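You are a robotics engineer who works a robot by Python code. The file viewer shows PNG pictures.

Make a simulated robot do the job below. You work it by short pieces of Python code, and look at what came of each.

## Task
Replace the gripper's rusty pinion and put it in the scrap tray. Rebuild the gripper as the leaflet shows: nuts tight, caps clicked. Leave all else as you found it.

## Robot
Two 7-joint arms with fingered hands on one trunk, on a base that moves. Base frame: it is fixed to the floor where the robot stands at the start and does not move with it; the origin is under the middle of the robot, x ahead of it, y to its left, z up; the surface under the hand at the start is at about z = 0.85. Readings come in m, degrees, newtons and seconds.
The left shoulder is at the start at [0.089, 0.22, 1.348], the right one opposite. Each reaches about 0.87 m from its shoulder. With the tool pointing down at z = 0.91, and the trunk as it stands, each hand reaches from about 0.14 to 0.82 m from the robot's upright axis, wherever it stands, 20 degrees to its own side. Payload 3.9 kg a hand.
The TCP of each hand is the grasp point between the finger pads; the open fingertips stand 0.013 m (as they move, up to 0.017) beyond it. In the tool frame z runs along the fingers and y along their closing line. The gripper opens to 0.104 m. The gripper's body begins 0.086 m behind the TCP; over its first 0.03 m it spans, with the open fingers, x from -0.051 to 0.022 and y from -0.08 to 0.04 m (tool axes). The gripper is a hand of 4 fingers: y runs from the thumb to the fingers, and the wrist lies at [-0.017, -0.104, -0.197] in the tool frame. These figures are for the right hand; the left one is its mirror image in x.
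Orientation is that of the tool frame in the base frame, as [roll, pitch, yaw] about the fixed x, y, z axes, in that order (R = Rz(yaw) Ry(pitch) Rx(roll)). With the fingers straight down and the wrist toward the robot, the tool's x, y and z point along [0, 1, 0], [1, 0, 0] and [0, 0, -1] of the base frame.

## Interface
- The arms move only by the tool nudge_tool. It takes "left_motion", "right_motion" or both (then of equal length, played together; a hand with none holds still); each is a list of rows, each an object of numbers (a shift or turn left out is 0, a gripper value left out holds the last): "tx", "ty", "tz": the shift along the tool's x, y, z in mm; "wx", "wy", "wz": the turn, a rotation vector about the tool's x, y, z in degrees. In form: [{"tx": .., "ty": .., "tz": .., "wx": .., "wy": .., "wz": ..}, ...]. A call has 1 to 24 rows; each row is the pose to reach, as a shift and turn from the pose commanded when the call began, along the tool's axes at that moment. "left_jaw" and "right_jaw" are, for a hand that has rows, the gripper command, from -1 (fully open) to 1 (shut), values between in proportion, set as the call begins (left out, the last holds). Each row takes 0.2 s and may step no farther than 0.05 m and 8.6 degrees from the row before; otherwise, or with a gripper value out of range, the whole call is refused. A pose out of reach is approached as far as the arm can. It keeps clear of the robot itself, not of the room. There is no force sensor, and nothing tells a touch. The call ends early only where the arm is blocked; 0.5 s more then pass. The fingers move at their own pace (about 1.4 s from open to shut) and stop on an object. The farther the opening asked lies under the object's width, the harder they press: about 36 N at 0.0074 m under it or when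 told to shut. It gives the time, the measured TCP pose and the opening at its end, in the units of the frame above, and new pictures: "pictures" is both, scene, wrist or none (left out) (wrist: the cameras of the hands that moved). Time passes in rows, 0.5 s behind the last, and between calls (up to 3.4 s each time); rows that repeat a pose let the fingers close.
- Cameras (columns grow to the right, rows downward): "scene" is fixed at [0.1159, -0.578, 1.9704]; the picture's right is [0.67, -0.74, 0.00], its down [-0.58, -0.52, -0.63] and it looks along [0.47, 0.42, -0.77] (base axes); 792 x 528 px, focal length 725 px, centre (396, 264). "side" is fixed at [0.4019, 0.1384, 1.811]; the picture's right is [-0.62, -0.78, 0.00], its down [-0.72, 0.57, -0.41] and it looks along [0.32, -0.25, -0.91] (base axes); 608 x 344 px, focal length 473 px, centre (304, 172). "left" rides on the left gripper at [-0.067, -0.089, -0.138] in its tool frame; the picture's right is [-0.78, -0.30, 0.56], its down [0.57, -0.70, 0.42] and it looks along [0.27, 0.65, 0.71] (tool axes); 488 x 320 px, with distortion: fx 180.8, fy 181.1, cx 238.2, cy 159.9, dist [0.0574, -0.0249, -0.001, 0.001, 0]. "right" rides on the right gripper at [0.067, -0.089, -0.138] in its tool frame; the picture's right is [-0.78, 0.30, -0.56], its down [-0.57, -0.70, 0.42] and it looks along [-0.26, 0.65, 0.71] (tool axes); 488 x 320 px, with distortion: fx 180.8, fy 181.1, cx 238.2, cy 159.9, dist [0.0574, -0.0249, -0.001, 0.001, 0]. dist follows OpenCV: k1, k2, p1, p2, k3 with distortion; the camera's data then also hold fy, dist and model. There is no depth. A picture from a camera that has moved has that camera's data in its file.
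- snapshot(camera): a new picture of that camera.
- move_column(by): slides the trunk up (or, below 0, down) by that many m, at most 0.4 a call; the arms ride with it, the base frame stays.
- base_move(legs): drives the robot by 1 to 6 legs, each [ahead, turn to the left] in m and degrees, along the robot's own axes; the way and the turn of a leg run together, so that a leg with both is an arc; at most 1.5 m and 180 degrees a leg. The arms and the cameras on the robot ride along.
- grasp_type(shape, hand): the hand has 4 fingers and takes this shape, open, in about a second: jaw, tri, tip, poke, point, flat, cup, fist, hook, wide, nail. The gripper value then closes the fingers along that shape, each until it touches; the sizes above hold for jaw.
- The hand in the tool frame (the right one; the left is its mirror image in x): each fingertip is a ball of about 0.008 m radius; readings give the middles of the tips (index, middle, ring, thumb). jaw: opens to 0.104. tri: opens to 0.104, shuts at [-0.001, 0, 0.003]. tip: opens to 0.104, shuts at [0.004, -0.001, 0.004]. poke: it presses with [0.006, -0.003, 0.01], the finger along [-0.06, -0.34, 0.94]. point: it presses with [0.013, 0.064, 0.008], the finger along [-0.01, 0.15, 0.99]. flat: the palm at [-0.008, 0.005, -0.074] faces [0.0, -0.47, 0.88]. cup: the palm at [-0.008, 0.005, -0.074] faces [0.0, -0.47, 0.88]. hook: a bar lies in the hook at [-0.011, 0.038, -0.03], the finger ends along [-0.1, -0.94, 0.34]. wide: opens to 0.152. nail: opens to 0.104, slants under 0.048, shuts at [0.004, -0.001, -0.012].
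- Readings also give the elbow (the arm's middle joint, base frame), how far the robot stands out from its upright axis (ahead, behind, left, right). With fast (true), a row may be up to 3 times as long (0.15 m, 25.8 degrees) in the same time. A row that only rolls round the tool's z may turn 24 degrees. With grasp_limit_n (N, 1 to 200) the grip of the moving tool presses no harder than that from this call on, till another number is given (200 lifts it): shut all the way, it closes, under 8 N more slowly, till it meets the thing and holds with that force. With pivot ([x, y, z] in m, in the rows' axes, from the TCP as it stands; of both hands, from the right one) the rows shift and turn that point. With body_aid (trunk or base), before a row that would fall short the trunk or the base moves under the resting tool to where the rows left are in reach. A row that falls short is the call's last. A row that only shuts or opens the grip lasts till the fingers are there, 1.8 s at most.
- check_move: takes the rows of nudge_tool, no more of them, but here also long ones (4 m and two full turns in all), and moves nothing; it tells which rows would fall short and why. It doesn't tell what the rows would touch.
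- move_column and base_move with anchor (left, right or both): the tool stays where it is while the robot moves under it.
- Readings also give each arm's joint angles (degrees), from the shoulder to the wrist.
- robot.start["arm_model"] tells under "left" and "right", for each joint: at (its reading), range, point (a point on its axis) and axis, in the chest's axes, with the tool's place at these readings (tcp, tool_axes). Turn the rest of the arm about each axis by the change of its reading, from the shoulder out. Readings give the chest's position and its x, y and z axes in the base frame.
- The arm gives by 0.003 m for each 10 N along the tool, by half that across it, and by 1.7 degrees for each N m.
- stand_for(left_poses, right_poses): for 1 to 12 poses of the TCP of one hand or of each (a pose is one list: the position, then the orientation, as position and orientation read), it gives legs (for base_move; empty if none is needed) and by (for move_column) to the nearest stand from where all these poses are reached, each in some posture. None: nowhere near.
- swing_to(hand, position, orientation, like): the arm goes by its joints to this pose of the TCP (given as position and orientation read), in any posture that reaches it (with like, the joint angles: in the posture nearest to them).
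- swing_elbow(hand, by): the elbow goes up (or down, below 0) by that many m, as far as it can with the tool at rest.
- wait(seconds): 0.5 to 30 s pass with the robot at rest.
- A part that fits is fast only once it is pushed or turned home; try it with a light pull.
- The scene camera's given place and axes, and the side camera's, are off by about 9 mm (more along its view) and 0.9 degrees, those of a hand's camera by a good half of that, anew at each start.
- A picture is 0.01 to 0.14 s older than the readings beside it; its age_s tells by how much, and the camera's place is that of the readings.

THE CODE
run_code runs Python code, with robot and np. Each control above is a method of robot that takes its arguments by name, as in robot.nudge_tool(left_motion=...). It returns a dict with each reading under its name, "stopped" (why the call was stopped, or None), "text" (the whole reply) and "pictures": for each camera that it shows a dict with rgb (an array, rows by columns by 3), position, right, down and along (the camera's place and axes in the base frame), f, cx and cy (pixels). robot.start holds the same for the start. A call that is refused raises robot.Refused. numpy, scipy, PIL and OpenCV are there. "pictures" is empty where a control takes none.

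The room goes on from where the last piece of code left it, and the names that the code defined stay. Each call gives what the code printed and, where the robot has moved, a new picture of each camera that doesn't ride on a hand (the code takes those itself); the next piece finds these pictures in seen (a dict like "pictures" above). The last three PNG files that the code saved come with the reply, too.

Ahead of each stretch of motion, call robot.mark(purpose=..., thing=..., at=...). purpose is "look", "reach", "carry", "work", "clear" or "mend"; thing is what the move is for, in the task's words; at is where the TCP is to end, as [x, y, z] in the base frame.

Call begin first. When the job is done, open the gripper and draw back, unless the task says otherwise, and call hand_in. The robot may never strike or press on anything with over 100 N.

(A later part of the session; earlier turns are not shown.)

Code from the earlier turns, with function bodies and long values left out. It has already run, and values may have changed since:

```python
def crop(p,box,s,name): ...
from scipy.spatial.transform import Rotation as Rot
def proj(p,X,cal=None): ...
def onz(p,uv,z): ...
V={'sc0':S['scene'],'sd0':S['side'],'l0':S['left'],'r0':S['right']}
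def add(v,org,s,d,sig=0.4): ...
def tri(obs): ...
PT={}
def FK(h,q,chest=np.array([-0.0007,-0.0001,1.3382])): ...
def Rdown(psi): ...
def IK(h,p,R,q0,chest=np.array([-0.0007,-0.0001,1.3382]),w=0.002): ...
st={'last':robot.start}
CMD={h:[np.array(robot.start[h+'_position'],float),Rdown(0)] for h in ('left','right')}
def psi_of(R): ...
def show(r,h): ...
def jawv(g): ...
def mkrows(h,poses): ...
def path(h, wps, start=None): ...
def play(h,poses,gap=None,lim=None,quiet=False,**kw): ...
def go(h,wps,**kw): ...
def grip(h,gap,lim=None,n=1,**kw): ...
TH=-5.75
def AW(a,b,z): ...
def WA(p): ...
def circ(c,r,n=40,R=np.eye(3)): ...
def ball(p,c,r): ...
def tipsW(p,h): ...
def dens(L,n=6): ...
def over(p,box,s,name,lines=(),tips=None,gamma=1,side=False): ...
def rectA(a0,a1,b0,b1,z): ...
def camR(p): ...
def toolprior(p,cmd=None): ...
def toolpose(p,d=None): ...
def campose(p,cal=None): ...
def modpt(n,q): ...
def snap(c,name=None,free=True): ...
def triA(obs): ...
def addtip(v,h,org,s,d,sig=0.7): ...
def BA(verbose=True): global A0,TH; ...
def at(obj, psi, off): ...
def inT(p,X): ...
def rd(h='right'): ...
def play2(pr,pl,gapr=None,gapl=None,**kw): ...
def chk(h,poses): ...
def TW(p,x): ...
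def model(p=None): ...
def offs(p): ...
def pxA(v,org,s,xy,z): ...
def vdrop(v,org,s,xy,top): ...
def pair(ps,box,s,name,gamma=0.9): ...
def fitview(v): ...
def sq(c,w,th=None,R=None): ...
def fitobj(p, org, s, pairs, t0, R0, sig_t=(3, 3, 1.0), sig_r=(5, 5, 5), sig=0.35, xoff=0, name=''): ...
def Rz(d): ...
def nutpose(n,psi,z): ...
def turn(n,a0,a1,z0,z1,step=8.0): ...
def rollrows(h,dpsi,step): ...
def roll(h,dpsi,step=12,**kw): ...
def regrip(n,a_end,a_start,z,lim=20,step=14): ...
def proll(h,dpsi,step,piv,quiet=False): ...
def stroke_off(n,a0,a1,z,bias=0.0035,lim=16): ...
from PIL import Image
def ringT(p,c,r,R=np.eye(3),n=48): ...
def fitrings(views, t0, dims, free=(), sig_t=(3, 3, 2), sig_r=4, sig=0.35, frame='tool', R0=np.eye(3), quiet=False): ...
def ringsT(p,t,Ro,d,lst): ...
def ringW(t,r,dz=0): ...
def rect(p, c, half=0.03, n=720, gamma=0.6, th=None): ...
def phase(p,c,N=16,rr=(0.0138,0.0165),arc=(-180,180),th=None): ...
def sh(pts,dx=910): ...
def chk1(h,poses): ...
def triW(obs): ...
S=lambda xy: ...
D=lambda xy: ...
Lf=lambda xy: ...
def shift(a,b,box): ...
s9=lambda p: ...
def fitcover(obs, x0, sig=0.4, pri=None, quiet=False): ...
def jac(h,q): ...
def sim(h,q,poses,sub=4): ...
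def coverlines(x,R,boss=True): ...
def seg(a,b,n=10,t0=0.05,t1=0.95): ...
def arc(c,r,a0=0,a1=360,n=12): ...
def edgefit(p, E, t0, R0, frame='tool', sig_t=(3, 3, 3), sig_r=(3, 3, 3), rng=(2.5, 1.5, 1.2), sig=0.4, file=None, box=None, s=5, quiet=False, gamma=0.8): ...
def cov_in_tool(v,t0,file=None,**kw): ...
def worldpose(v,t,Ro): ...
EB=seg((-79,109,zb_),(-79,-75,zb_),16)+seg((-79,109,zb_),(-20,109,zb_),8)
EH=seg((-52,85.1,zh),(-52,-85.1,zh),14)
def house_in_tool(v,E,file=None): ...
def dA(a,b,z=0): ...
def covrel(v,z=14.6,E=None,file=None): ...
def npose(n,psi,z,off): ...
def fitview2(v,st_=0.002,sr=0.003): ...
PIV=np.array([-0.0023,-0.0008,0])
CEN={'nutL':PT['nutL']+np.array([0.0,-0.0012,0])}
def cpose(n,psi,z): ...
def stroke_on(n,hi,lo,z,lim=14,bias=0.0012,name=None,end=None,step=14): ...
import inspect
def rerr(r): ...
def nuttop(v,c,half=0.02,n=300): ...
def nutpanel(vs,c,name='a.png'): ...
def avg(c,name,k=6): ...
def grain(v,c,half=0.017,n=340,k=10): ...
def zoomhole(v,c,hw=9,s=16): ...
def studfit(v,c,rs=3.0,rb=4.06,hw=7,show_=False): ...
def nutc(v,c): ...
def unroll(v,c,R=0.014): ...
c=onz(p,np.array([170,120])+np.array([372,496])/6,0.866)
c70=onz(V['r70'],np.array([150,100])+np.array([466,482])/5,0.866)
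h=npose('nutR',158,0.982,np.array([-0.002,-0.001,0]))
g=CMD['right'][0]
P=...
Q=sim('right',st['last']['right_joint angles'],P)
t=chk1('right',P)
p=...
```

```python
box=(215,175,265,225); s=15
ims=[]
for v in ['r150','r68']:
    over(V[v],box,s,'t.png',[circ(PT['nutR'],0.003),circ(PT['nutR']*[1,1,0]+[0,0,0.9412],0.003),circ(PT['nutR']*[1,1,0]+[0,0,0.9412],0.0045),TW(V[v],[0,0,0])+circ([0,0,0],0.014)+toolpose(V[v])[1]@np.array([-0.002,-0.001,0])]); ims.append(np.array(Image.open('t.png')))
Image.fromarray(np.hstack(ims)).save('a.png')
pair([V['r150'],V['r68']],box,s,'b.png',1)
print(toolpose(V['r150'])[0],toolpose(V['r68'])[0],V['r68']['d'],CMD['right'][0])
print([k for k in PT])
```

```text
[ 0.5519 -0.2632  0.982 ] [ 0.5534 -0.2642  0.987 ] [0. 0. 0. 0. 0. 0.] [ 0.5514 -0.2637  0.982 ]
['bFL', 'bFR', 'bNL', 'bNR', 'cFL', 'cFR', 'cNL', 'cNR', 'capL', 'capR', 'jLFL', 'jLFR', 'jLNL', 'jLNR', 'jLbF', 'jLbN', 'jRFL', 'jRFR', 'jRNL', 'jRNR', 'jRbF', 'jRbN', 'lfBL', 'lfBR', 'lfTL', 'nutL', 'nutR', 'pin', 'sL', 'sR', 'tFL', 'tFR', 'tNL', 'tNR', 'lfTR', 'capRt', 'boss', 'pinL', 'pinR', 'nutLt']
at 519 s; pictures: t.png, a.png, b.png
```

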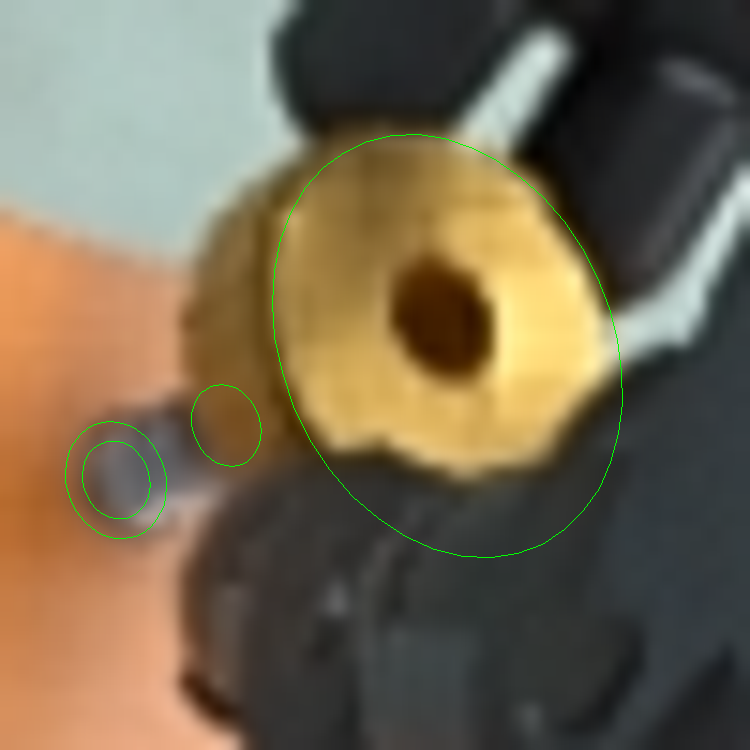

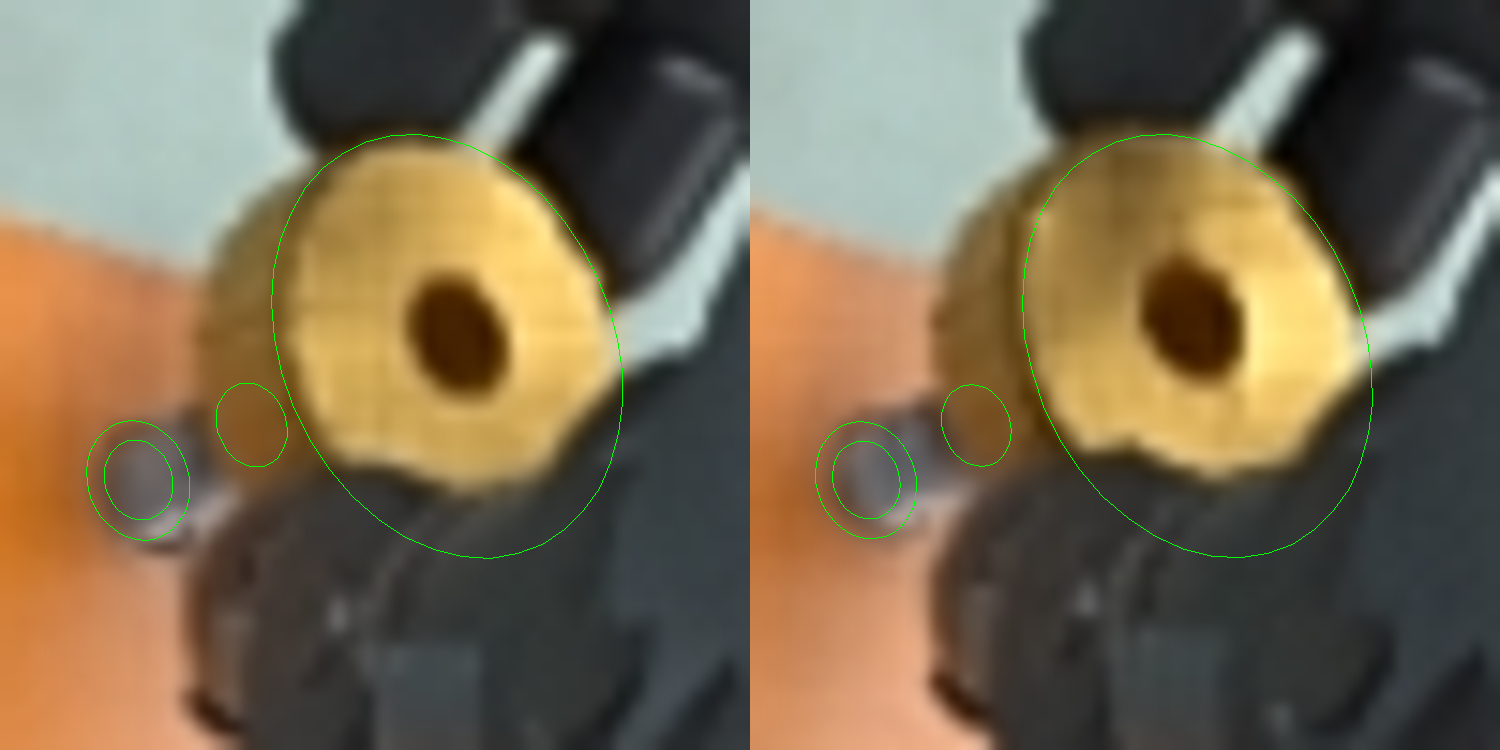

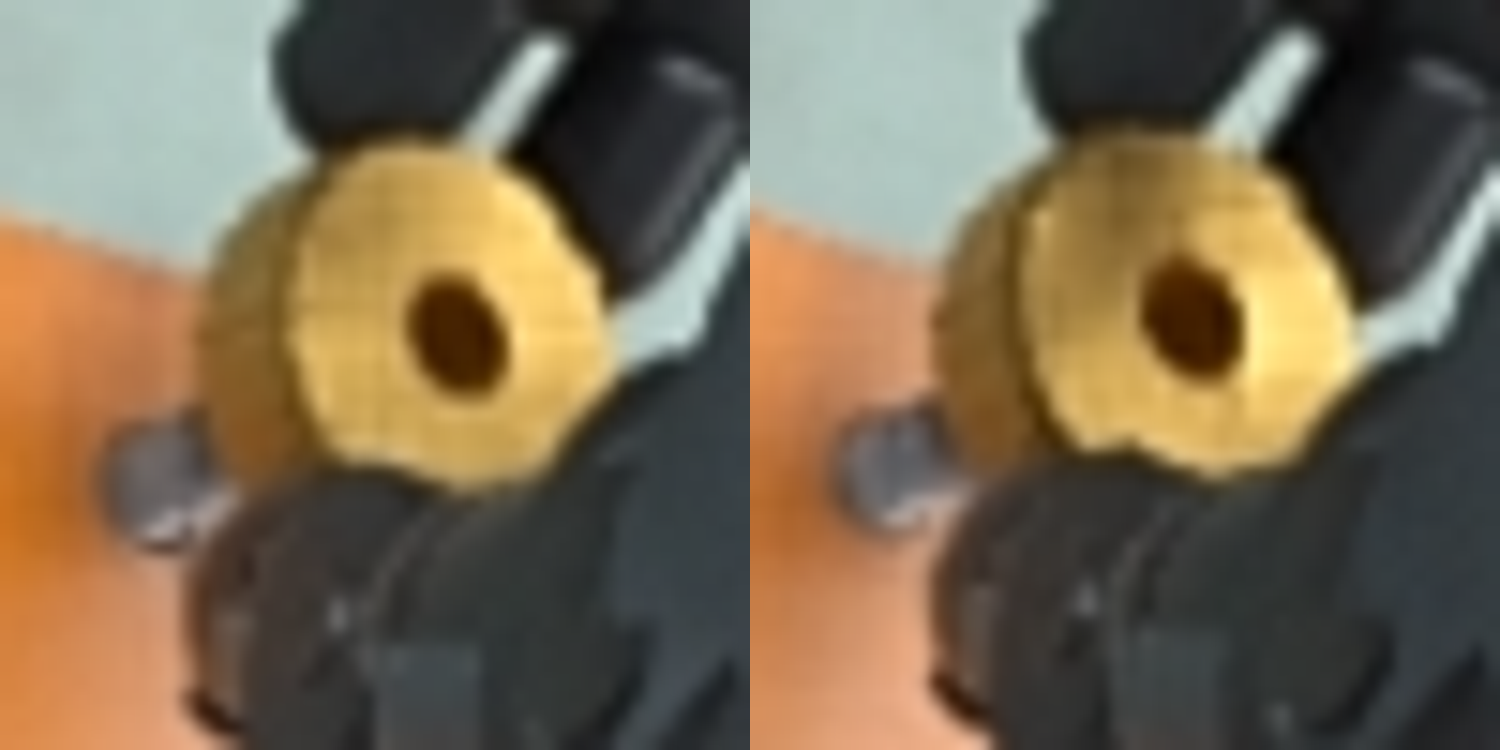

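```python
print(len(EB),len(EH))
for k in ['bNL','bNR','bFL','bFR','cNL','cNR','cFL','cFR','tNR','tFR','nutR','nutL','boss','sL','sR','pinL','pinR']: print(k,np.round(np.array(WA(PT[k]))*1000,1))
crop(V['r150'],(100,140,400,320),5,'a.png')
```

```text
24 14
bNL [-79.2 109.1 857.5]
bNR [ -79.2 -109.1  857.5]
bFL [ 89.  109.1 857.5]
bFR [  89.  -109.1  857.5]
cNL [-51.9  85.1 941.1]
cNR [-51.9 -85.1 941.1]
cFL [ 51.9  85.1 941.1]
cFR [ 51.9 -85.1 941.1]
tNR [-65.1 -95.1 859.8]
tFR [ 75.  -95.1 859.8]
nutR [-34.2 -60.  957.7]
nutL [ 34.2  60.  957.7]
boss [ -0.8   0.2 950.9]
sL [ 76.7  39.9 959.7]
sR [ 76.7 -39.9 959.7]
pinL [-27.4  46.4 977.7]
pinR [ 26.4 -44.9 978.2]
at 519 s; pictures: a.png
```

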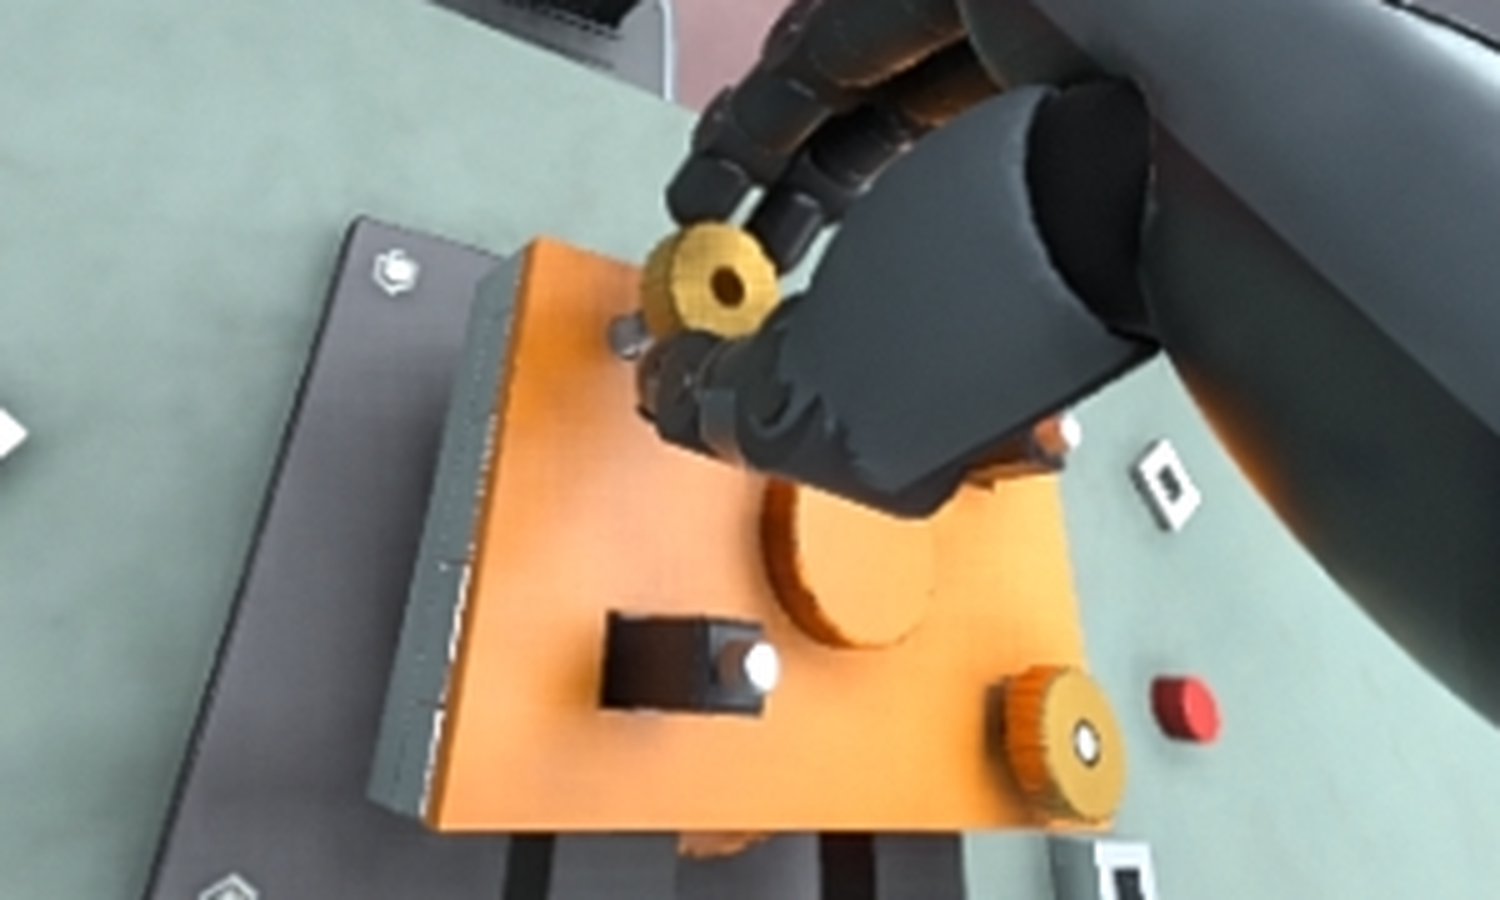

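```python
CA,CB=51.9,85.1
def E_(which):
    D_={'cR':([-CA,-CB,0],[CA,-CB,0]),'cL':([-CA,CB,0],[CA,CB,0]),'cF':([CA,-CB,0],[CA,CB,0]),'cN':([-CA,-CB,0],[-CA,CB,0]),
        'bR':([-79.2,-109.1,-83.7],[89,-109.1,-83.7]),'bL':([-79.2,109.1,-83.7],[89,109.1,-83.7]),'bN':([-79.2,-109.1,-83.7],[-79.2,109.1,-83.7]),'bF':([89,-109.1,-83.7],[89,109.1,-83.7])}
    out=[]
    for k,t0,t1,n in which: out+=seg(*D_[k],n,t0,t1)
    return out
RA=Rot.from_euler('z',TH,degrees=True).as_matrix(); OA=AW(0,0,0.9412)
def asmfit(v,E,file=None,box=(100,140,400,320),st_=(2,2,1.5),sr=0.25,apply=True,s=5):
    p=V[v]; p['d']=np.zeros(6); P,R=toolpose(p)
    t,Ro=edgefit(p,E,R.T@(OA-P)*1000,R.T@RA,sig_t=st_,sig_r=(sr,)*3,rng=(2,1.2,1.0),file=file,box=box,s=s)
    Rn=RA@Ro.T; Pn=OA-Rn@t/1000; d=np.concatenate([Pn-P,Rot.from_matrix(Rn@R.T).as_rotvec()])
    print(v,'d',np.round(d[:3]*1000,1),np.round(np.degrees(d[3:]),2))
    if apply: p['d']=d
    return d
E150=E_([('cR',0.05,0.95,14),('cF',0.03,0.8,14),('cN',0.02,0.12,4),('cL',0.35,0.7,6),('bN',0.02,0.12,4)])+arc([0,0,9.8],21,0,100,6)
asmfit('r150',E150,'a.png')
p=V['r150']; print(proj(p,np.array([PT['nutL']]))[0], np.array([100,140])+np.array([1086,742])/5)
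over(p,box,15,'b.png',[circ(PT['nutR'],0.003),circ(PT['nutR']*[1,1,0]+[0,0,0.9412],0.003),circ(PT['nutR']*[1,1,0]+[0,0,0.9412],0.0045)])
```

```text
t [-69.6  -16.63  39.85] drot [-0.52  0.16 -0.49] sd [0.27 0.1  0.41 0.32 0.14 0.12] n 44 / 48 rms px 0.25
r150 d [-1.  -0.7 -1.2] [-0.05 -0.55 -0.48]
[317.8102 288.321 ] [317.2 288.4]
at 519 s; pictures: a.png, b.png
```

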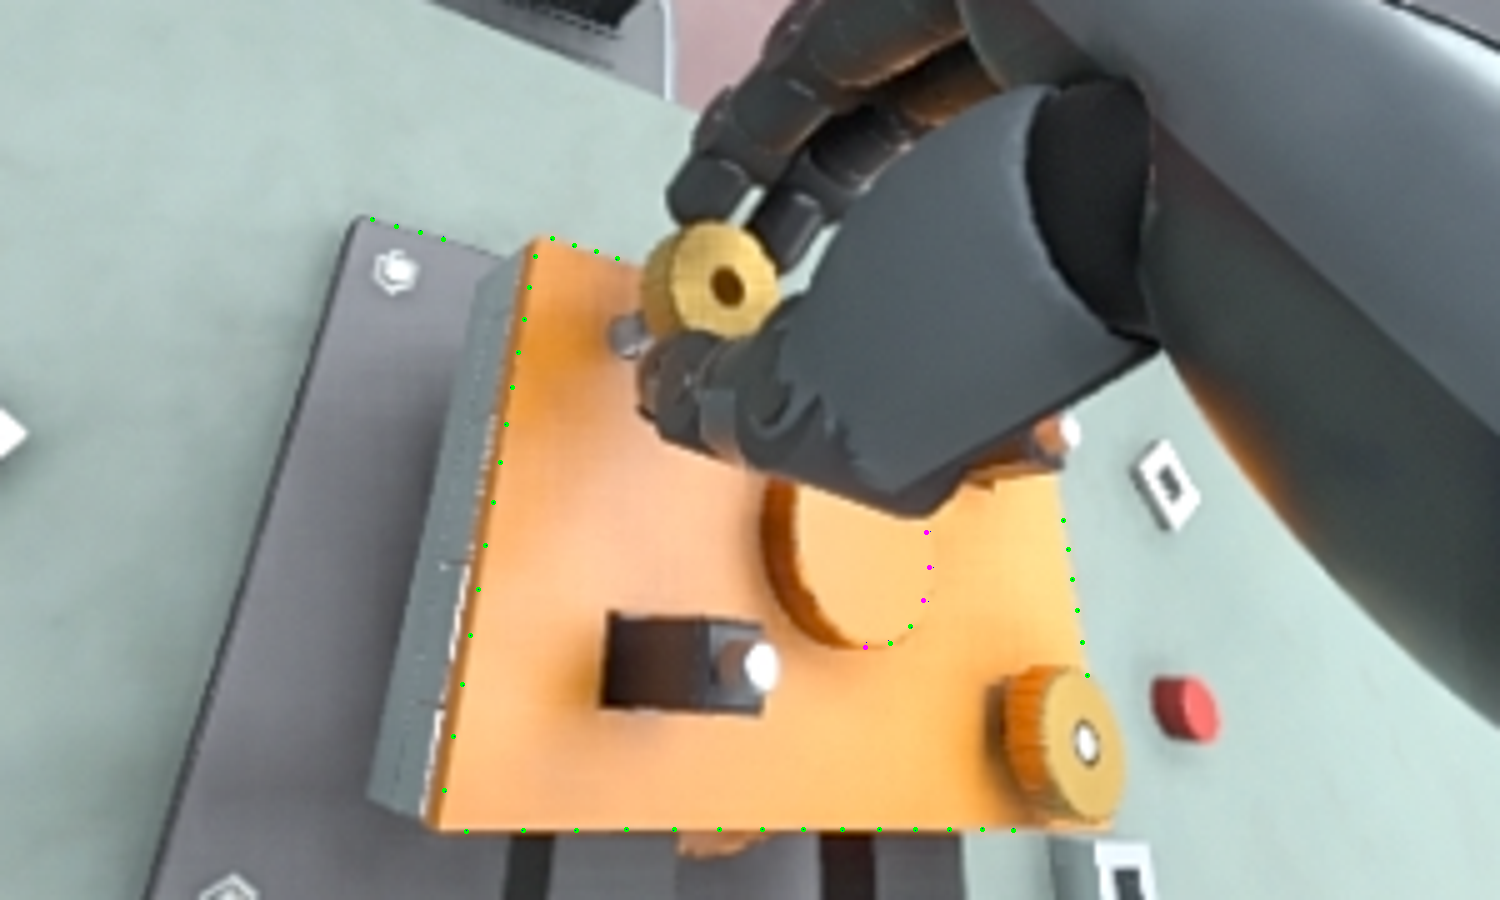

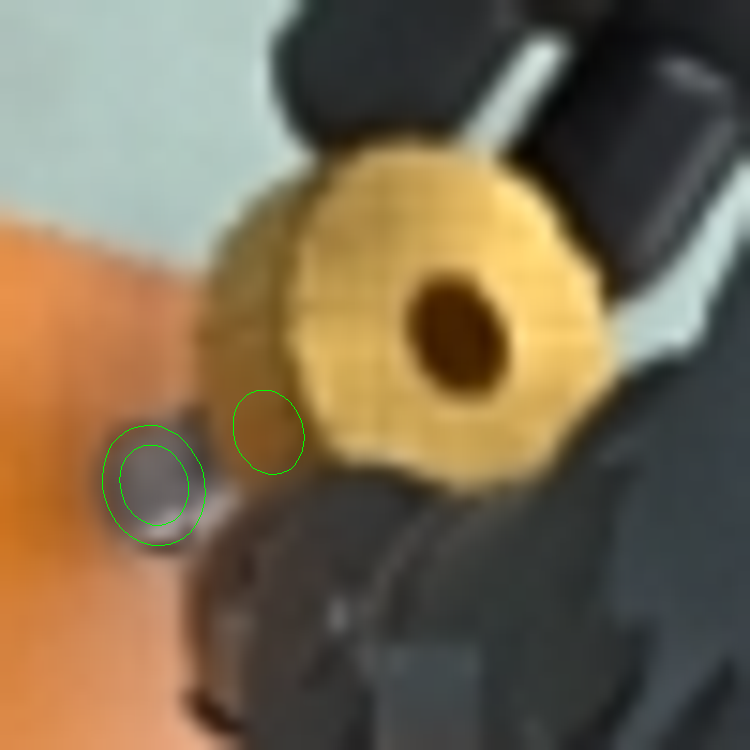

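```python
def boreuv(v,uv0,r=6):
    g=V[v]['rgb'].astype(float); Y=g@[0.299,0.587,0.114]; u,v_=uv0
    for _ in range(3):
        yy,xx=np.mgrid[int(v_)-r:int(v_)+r+1,int(u)-r:int(u)+r+1]; w=Y[yy,xx]; m=np.hypot(xx+.5-u,yy+.5-v_)<r
        hi=np.percentile(w[m],75); lo=w[m].min(); a=((hi-0.3*(hi-lo)-w)/(0.4*(hi-lo))).clip(0,1)*m
        u=((xx+.5)*a).sum()/a.sum(); v_=((yy+.5)*a).sum()/a.sum()
    return np.array([u,v_])
b150=boreuv('r150',(245.5,197.3)); b149=boreuv('r149',(245.5,197.3)); print(b150,b149)
P_,R_=toolpose(p)
for z in (0.9795,0.9805,0.9817,0.983): c=onz(p,b150,z); print(z,'bore-stud',np.round((c-PT['nutR'])[:2]*1000,1),'in tool',inT(p,c))
for v in ['r%d'%i for i in range(119,128)]:
    q=V[v]; print(v,np.round(q['right_'][0],4),round(psi_of(q['right_'][1])),np.round(q['d'][:3]*1000,1))
pair([V['r123'],V['r125'],V['r126']],(120,140,330,320),2.5,'a.png',1)
```

```text
[245.4807 197.4826] [245.8563 196.8994]
0.9795 bore-stud [-1.1  1.1] in tool [-2.9  0.1  1.3]
0.9805 bore-stud [-0.7  0.4] in tool [-2.4 -0.5  0.3]
0.9817 bore-stud [-0.3 -0.5] in tool [-1.8 -1.3 -0.9]
0.983 bore-stud [ 0.2 -1.4] in tool [-1.1 -2.1 -2.1]
r119 [ 0.5931 -0.2054  0.9554] 13 [0. 0. 0.]
r120 [ 0.5926 -0.201   1.0058] 13 [0. 0. 0.]
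r121 [ 0.6159 -0.042   0.8925] 15 [0. 0. 0.]
r122 [ 0.618  -0.0407  0.8654] 15 [0. 0. 0.]
r123 [ 0.6178 -0.0409  0.8963] 15 [0. 0. 0.]
r124 [ 0.6314 -0.1474  0.9793] 100 [-0.7  0.5  0.1]
r125 [ 0.6316 -0.1464  0.973 ] 100 [-0.6  1.1  0.9]
r126 [ 0.6296 -0.148   0.9693] 100 [0. 0. 0.]
r127 [ 0.6297 -0.1487  0.963 ] 100 [0. 0. 0.]
at 519 s; pictures: a.png
```

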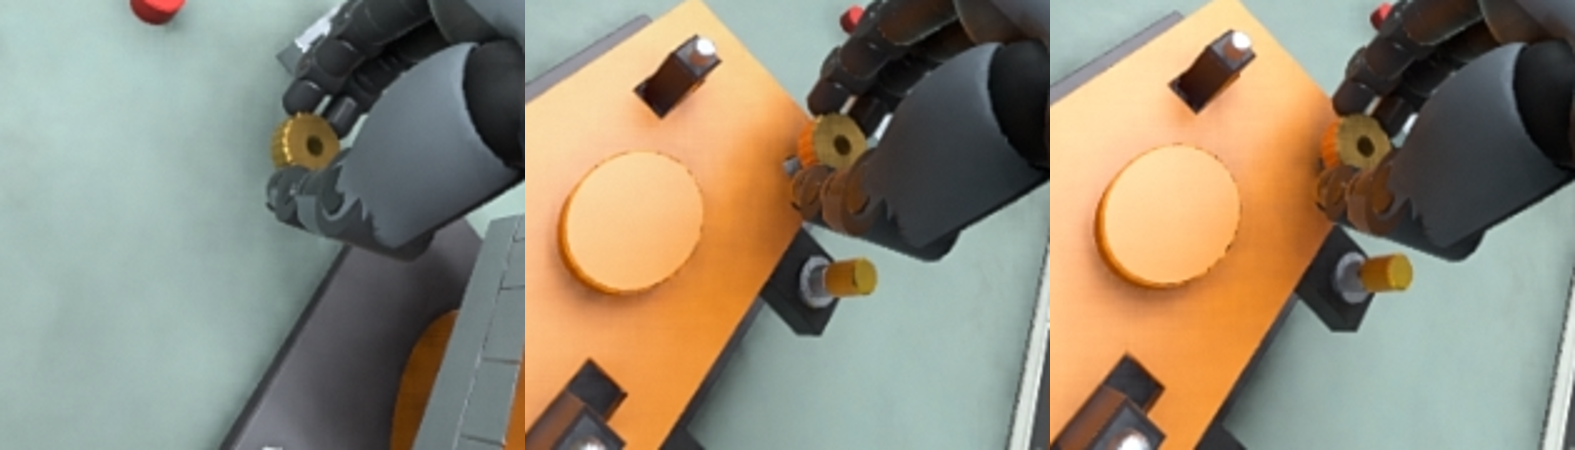

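```python
EL=E_([('cF',0.1,0.68,14),('cL',0.05,0.55,8),('cN',0.6,0.97,8)])+arc([0,0,9.8],21,150,330,8)
for v in ['r124','r125','r126','r127']:
    asmfit(v,EL,'a.png' if v=='r126' else None,box=(70,110,330,320),s=4); q=V[v]; b=boreuv(v,(246,198)); Pq,Rq=toolpose(q); c=onz(q,b,Pq[2]-0.0003)
    print('   bore',b.round(1),'TCPz',round(Pq[2],4),'bore-stud in tool axes',np.round(Rq.T@((c-PT['nutL'])*[1,1,0])*1000,1))
c=onz(p,b150,P_[2]-0.0003); print('now',np.round(R_.T@((c-PT['nutR'])*[1,1,0])*1000,1))
```

```text
t [ 46.38 -50.23  38.14] drot [ 0.1   0.09 -0.81] sd [0.17 0.2  0.43 0.22 0.24 0.21] n 33 / 38 rms px 0.28
r124 d [-0.1 -1.3  0.7] [ 0.11 -0.07 -0.81]
   bore [246.1 198.7] TCPz 0.9796 bore-stud in tool axes [-0.7  0.   0. ]
t [ 47.42 -51.01  31.82] drot [ 0.29  0.11 -0.66] sd [0.18 0.2  0.47 0.28 0.26 0.22] n 33 / 38 rms px 0.30
r125 d [ 0.1 -0.9  1.6] [ 0.31 -0.05 -0.66]
   bore [246.9 198.1] TCPz 0.9737 bore-stud in tool axes [-2.4  1.7  0. ]
t [ 45.58 -48.56  28.45] drot [ 0.15  0.1  -0.85] sd [0.15 0.16 0.39 0.22 0.24 0.2 ] n 34 / 38 rms px 0.23
r126 d [ 0.8 -1.6  0.4] [ 0.17 -0.07 -0.84]
   bore [246.2 198.7] TCPz 0.97 bore-stud in tool axes [-0.3 -1.8 -0. ]
t [ 45.27 -48.67  21.36] drot [ 0.02  0.38 -0.78] sd [0.18 0.25 0.39 0.2  0.39 0.21] n 33 / 38 rms px 0.31
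r127 d [ 0.5 -0.9  0.8] [ 0.09 -0.37 -0.78]
   bore [247.  198.6] TCPz 0.9631 bore-stud in tool axes [-0.6 -0.9  0. ]
now [-0.1  0.8 -0. ]
at 519 s; pictures: a.png
```

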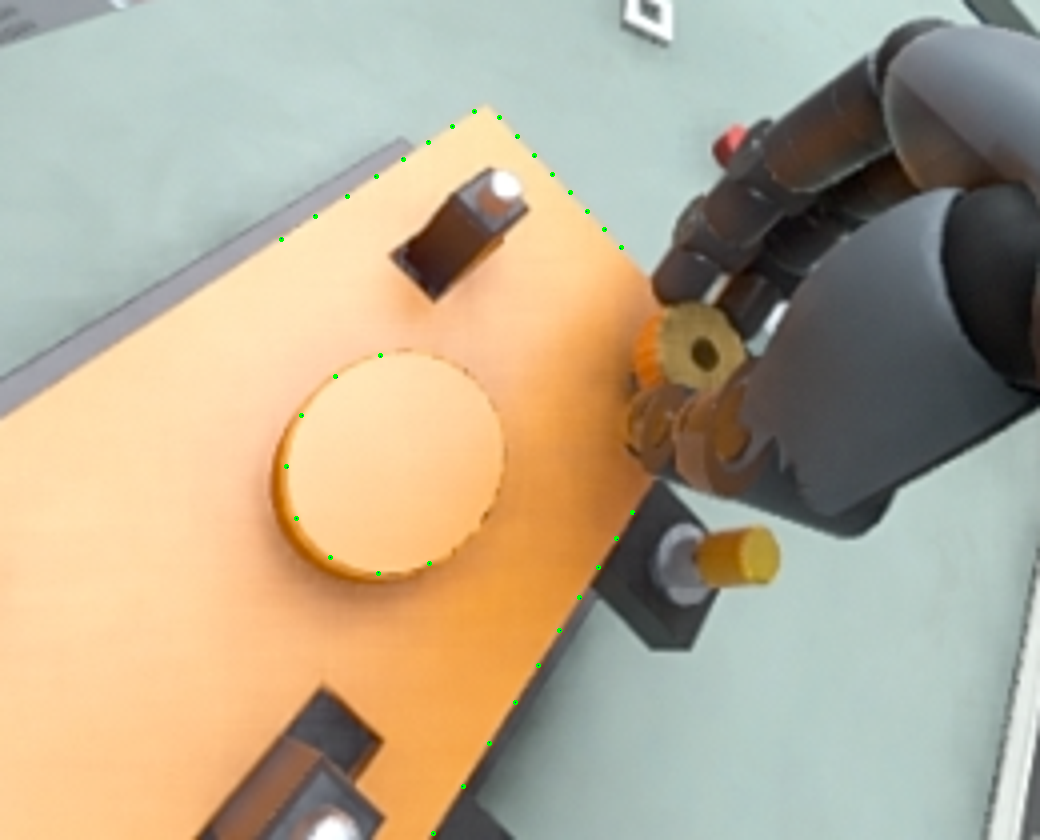

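```python
robot.mark(purpose='carry',thing='right nut',at=[0.5523,-0.264,0.961])
g=CMD['right'][0]+CMD['right'][1]@np.array([-0.0002,-0.001,0])
go('right',[([g[0],g[1],0.976],158,0.003),([g[0],g[1],0.970],158,0.002)])
p=snap('right','r151'); asmfit('r151',E150); b=boreuv('r151',b150); Pq,Rq=toolpose(p); c=onz(p,b,Pq[2]-0.0003); print(b,Pq,np.round(Rq.T@((c-PT['nutR'])*[1,1,0])*1000,1))
pair([V['r150'],V['r151']],box,s,'b.png',1)
```

```text
t 520.8 right pos [ 0.5529 -0.2645  0.9694] psi 158.0 | err mm [ 0.5 -0.6 -0.6] deg [-0.1 -0.1  0. ] gap 0.021 stopped None
   tips [[7.7, 17.1, 3.3], [-11.4, 17.1, 4.1], [-30.1, -5.2, -64.2], [-1.2, -19.9, 3.3]] q [71.2, 48.6, -83.2, 63.4, 120.0, -96.2, -132.7]
t [-70.03 -15.66  27.58] drot [-0.41  0.14 -0.55] sd [0.29 0.1  0.4  0.31 0.14 0.12] n 43 / 48 rms px 0.29
r151 d [-1.  -0.1 -0.8] [-0.03 -0.43 -0.55]
[245.4455 197.4771] [ 0.5518 -0.2646  0.9687] [ 0.3 -0.2  0. ]
at 521 s; pictures: scene, side, b.png
```

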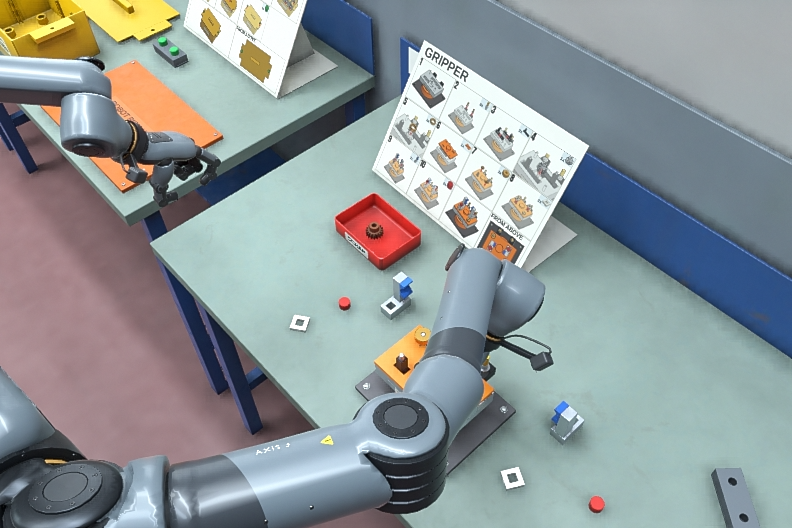

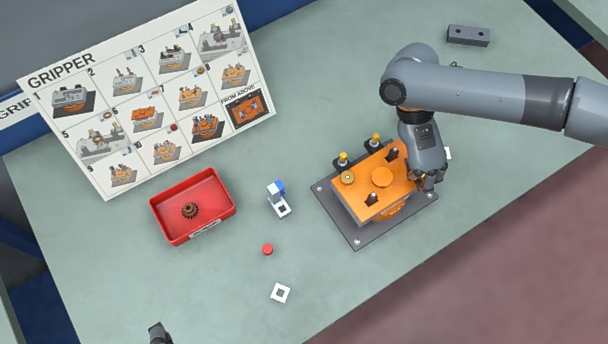

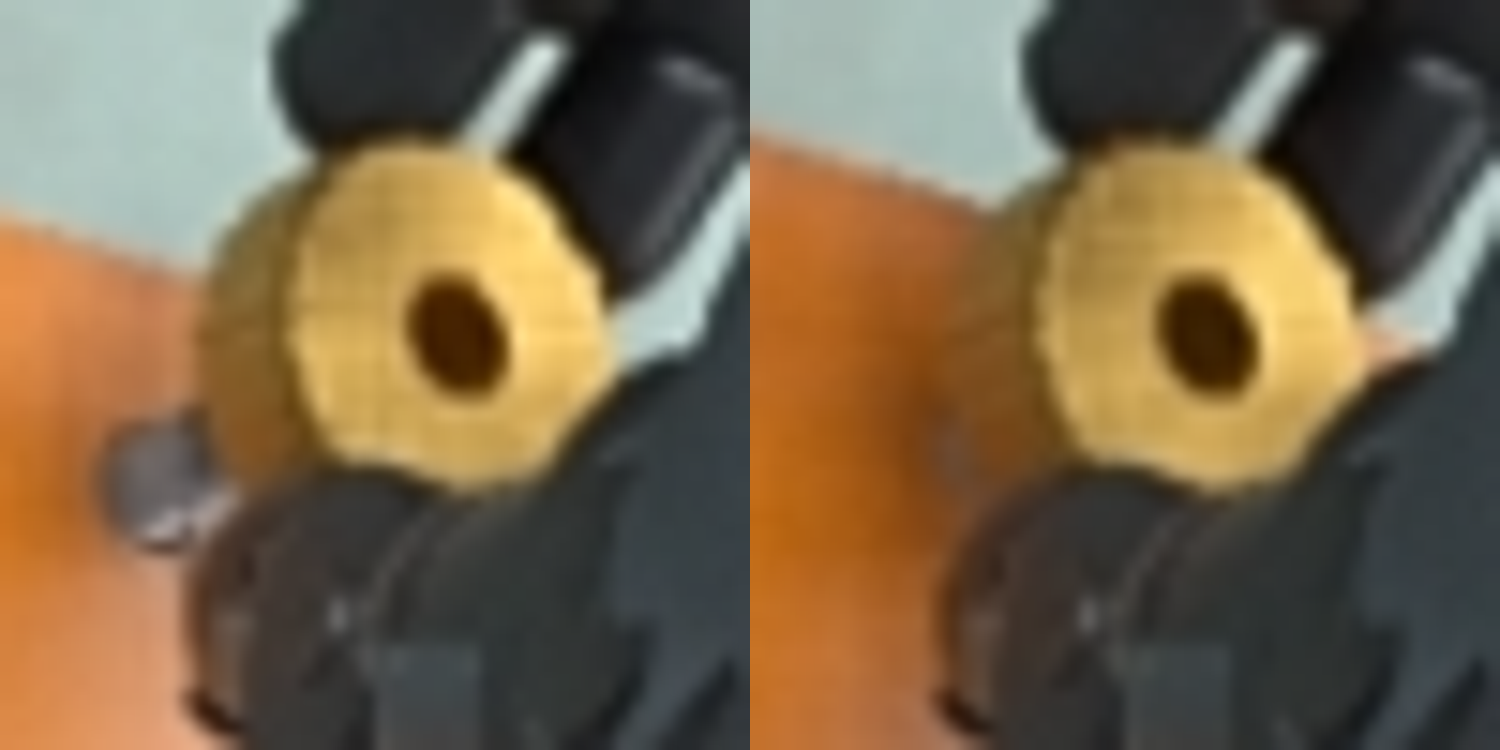

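```python
g=CMD['right'][0]
go('right',[([g[0],g[1],0.964],158,0.003),([g[0],g[1],0.9605],158,0.002)])
snap('right','r152')
print('pivot at',CMD['right'][0]+CMD['right'][1]@PIV, PT['nutR'])
robot.mark(purpose='work',thing='right nut',at=[0.5555,-0.2625,0.961])
r=proll('right',-250,14,PIV); snap('right','r153')
pair([V['r152'],V['r153']],box,s,'b.png',1)
```

```text
t 522.0 right pos [ 0.5515 -0.264   0.9622] psi 158.1 | err mm [-0.9 -0.1  1.7] deg [-0.2 -0.1  0.1] gap 0.0214 stopped None
   tips [[7.7, 17.1, 3.3], [-11.4, 17.1, 4.1], [-30.1, -5.2, -64.2], [0.1, -19.7, 2.6]] q [70.6, 47.7, -83.1, 62.3, 119.4, -96.0, -133.3]
pivot at [ 0.554  -0.2621  0.9605] [ 0.5531 -0.2623  0.9577]
t 526.5 right pos [ 0.5552 -0.2619  0.9616] psi -91.9 | err mm [-1.1  1.1  1.1] deg [ 0.  -0.   0.1] gap 0.0219 stopped None
   tips [[8.0, 15.7, 2.5], [-10.5, 17.1, 3.9], [-30.1, -5.2, -64.2], [0.1, -19.7, 2.6]] q [56.4, 52.5, -76.2, 99.2, 53.6, -105.6, 151.7]
at 526 s; pictures: scene, side, b.png
```

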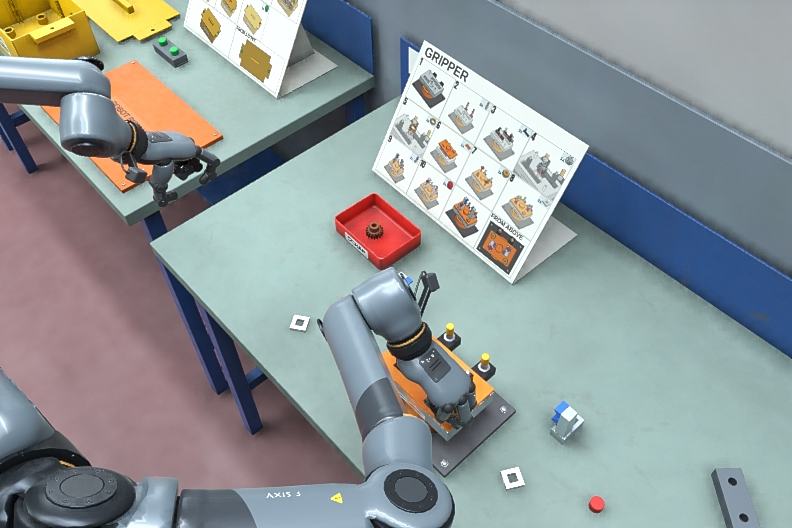

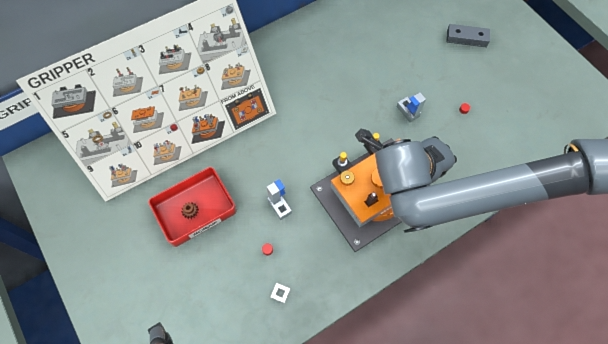

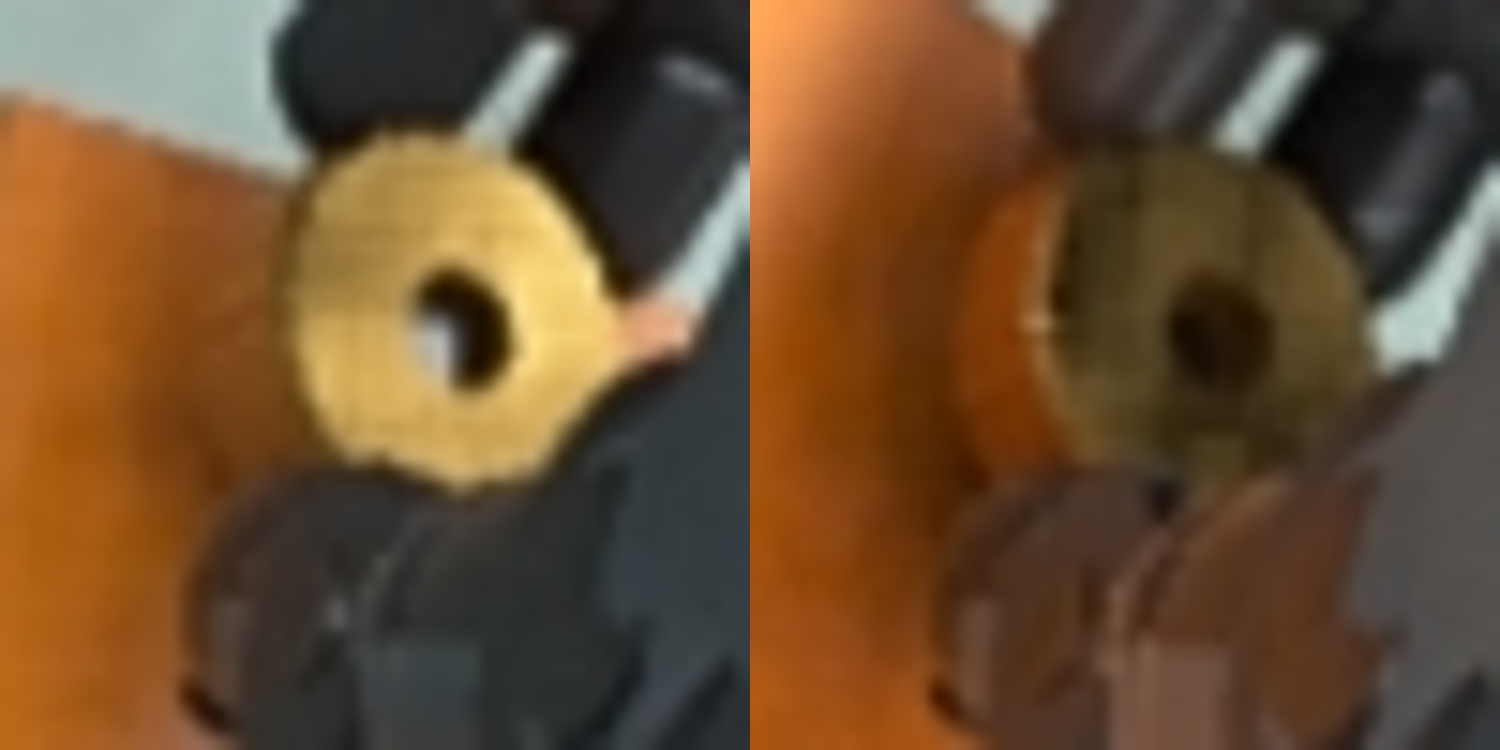

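```python
CEN['nutR']=np.array([0.5536,-0.2621,0.9577])
robot.mark(purpose='work',thing='right nut',at=[0.556,-0.263,0.957])
for i,z in enumerate([0.9608,0.9600,0.9591,0.9582]):
    r=stroke_on('nutR',158,-92,z,lim=14,name='r%d'%(154+i))
snap('right','r158')
Image.fromarray(np.hstack([zoomhole(v,PT['nutR'],9,13) for v in ['r154','r155','r156','r157','r158','r66']])).save('a.png')
```

```text
t 539.0 z 0.9606 err [-2.4 -0.1  1. ] deg [-0.  -0.1 -0.1] gap 0.0177 [[8.4, 15.1, 4.2], [-11.4, 17.4, 3.2], [0.1, -21.1, 3.3]]
t 551.4 z 0.9581 err [ 0.7  1.3 -0.7] deg [-0.2 -0.1 -0.2] gap 0.0218 [[7.3, 16.3, 4.6], [-10.2, 15.8, 3.3], [-0.4, -20.9, 1.7]]
t 564.0 z 0.9582 err [0.1 0.6 0.3] deg [-0.2  0.1 -0.1] gap 0.0217 [[8.5, 15.8, 2.7], [-11.2, 17.9, 3.9], [-0.8, -20.3, 3.0]]
t 576.5 z 0.9568 err [ 0.9  0.5 -0.2] deg [-0.1 -0.1 -0.1] gap 0.0192 [[8.1, 15.1, 4.2], [-11.6, 17.0, 4.4], [0.6, -19.9, 3.5]]
at 576 s; pictures: scene, side, a.png
```

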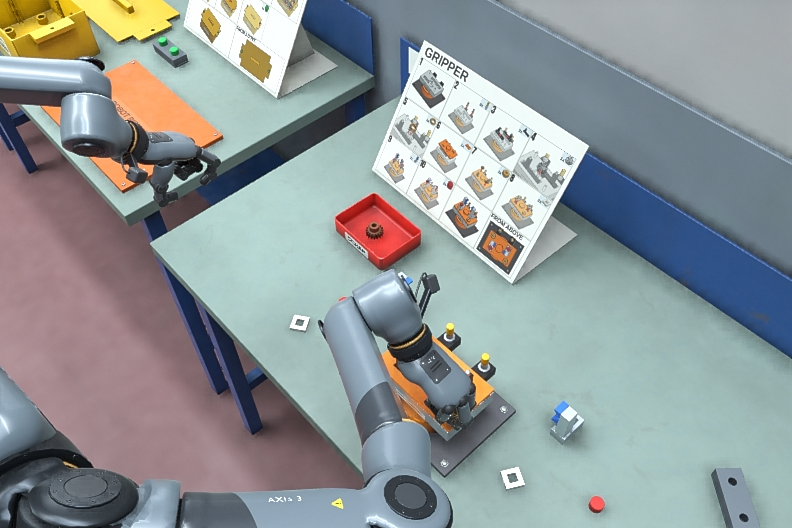

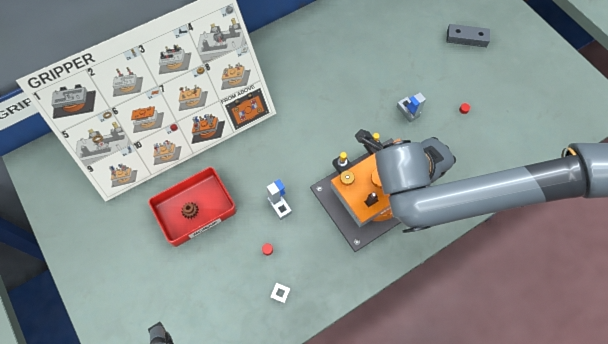

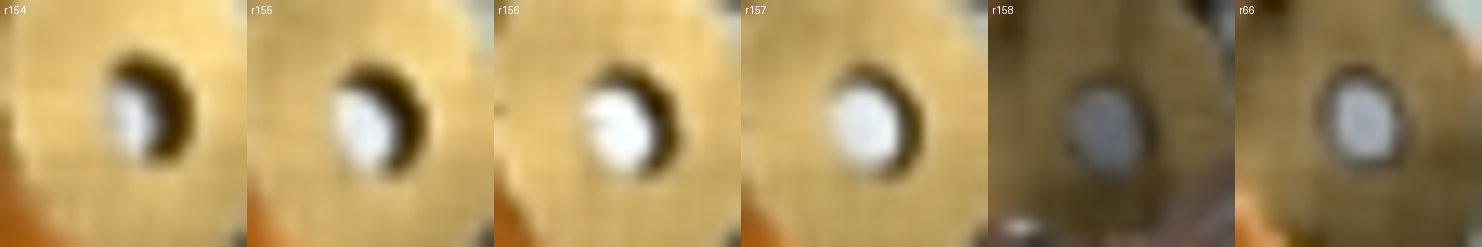

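```python
robot.mark(purpose='work',thing='right nut',at=[0.556,-0.263,0.957])
r=stroke_on('nutR',158,-92,0.9572,lim=40,bias=0.0005,name='r159',end=-22,step=14)
for k in range(3):
    r=proll('right',-24,8,PIV); e=rerr(r); print(e)
    if e[2]>=0.5 and r['right_fingertips'][3][0]<-0.003: break
snap('right','r160')
Image.fromarray(np.hstack([zoomhole(v,PT['nutR'],9,13) for v in ['r159','r160','r66']])).save('a.png')
```

```text
t 587.9 z 0.9564 err [-1.1 -0.3 -0.3] deg [ 0.   0.  -0.1] gap 0.0145 [[8.0, 14.6, 4.4], [-11.7, 15.6, 4.6], [-0.6, -19.4, 1.8]]
t 588.9 right pos [ 0.554  -0.2611  0.9565] psi -46.1 | err mm [-1.8 -0.  -0.2] deg [ 0.1 -0.4 -0.1] gap 0.0145 stopped None
   tips [[8.0, 14.6, 4.4], [-11.7, 15.6, 4.6], [-30.3, -4.9, -63.6], [-0.6, -19.4, 1.8]] q [52.0, 66.1, -81.9, 113.7, 31.2, -81.3, 119.9]
[ 0.06 -0.35 -0.1 ]
t 589.8 right pos [ 0.5546 -0.2627  0.9565] psi -69.9 | err mm [-1.4 -0.6 -0.2] deg [-0.3 -0.1  0.1] gap 0.014 stopped None
   tips [[8.0, 14.6, 4.4], [-11.7, 15.6, 4.6], [-30.3, -4.9, -63.6], [0.2, -18.9, 3.0]] q [53.2, 58.2, -78.0, 107.1, 41.3, -96.7, 135.8]
[-0.28 -0.1   0.1 ]
t 590.9 right pos [ 0.5548 -0.2626  0.9573] psi -93.7 | err mm [-1.   0.5  0.6] deg [-0.  -0.1  0.3] gap 0.014 stopped None
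   tips [[8.0, 14.6, 4.4], [-11.7, 15.6, 4.6], [-30.3, -4.9, -63.6], [0.2, -18.9, 3.0]] q [53.5, 51.0, -72.8, 98.0, 51.6, -107.6, 151.9]
[-0.01 -0.1   0.3 ]
at 591 s; pictures: scene, side, a.png
```

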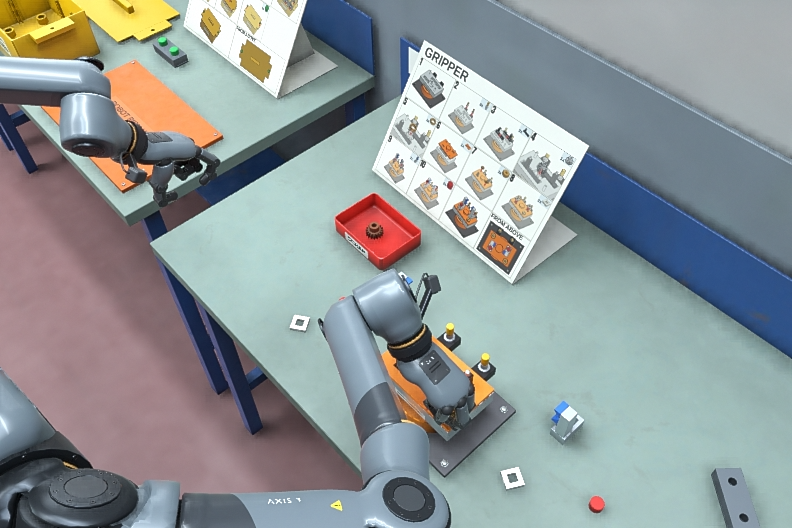

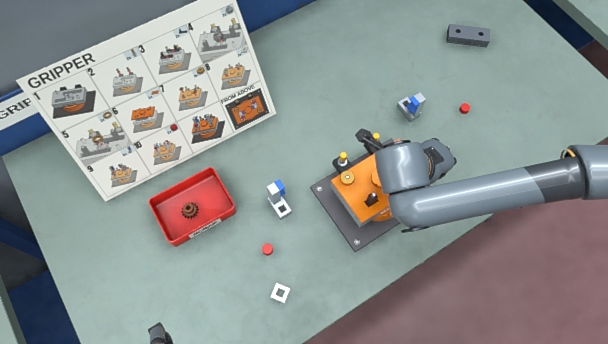

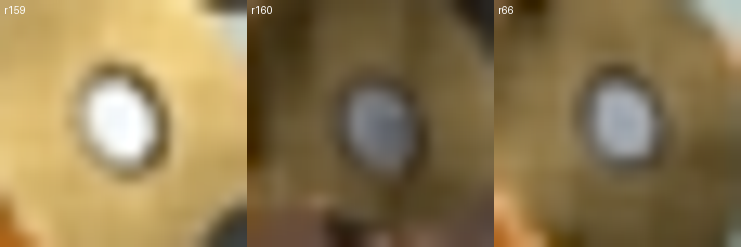

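```python
z=0.9567; n='nutR'
play('right',[cpose(n,-94,z)]*3,gap=0.038,quiet=True)
proll('right',204,19,PIV,quiet=True)
r=play('right',[cpose(n,110,z)]*5,gap=0,lim=45)
r=proll('right',-40,8,PIV); print(rerr(r)); snap('right','r161')
Image.fromarray(np.hstack([zoomhole(v,PT['nutR'],9,13) for v in ['r160','r161','r66']])).save('a.png')
```

```text
t 598.2 right pos [ 0.5522 -0.2618  0.956 ] psi 110.1 | err mm [ 1.   0.3 -0.7] deg [-0.  -0.   0.1] gap 0.0161 stopped None
   tips [[8.0, 14.8, 4.2], [-11.4, 14.6, 3.2], [-30.6, -6.6, -60.3], [-1.2, -20.5, 3.7]] q [64.5, 62.3, -79.4, 76.2, 129.4, -70.1, -97.3]
t 599.8 right pos [ 0.5501 -0.2604  0.9569] psi 70.0 | err mm [-1.6  0.2  0.2] deg [ 0.1 -0.  -0. ] gap 0.0143 stopped None
   tips [[8.2, 14.2, 4.6], [-10.9, 16.5, 3.7], [-29.9, -3.8, -64.9], [-5.1, -20.2, 2.7]] q [64.5, 75.9, -86.1, 96.9, 124.5, -37.3, -59.2]
[ 0.09 -0.03 -0.  ]
at 600 s; pictures: scene, side, a.png
```

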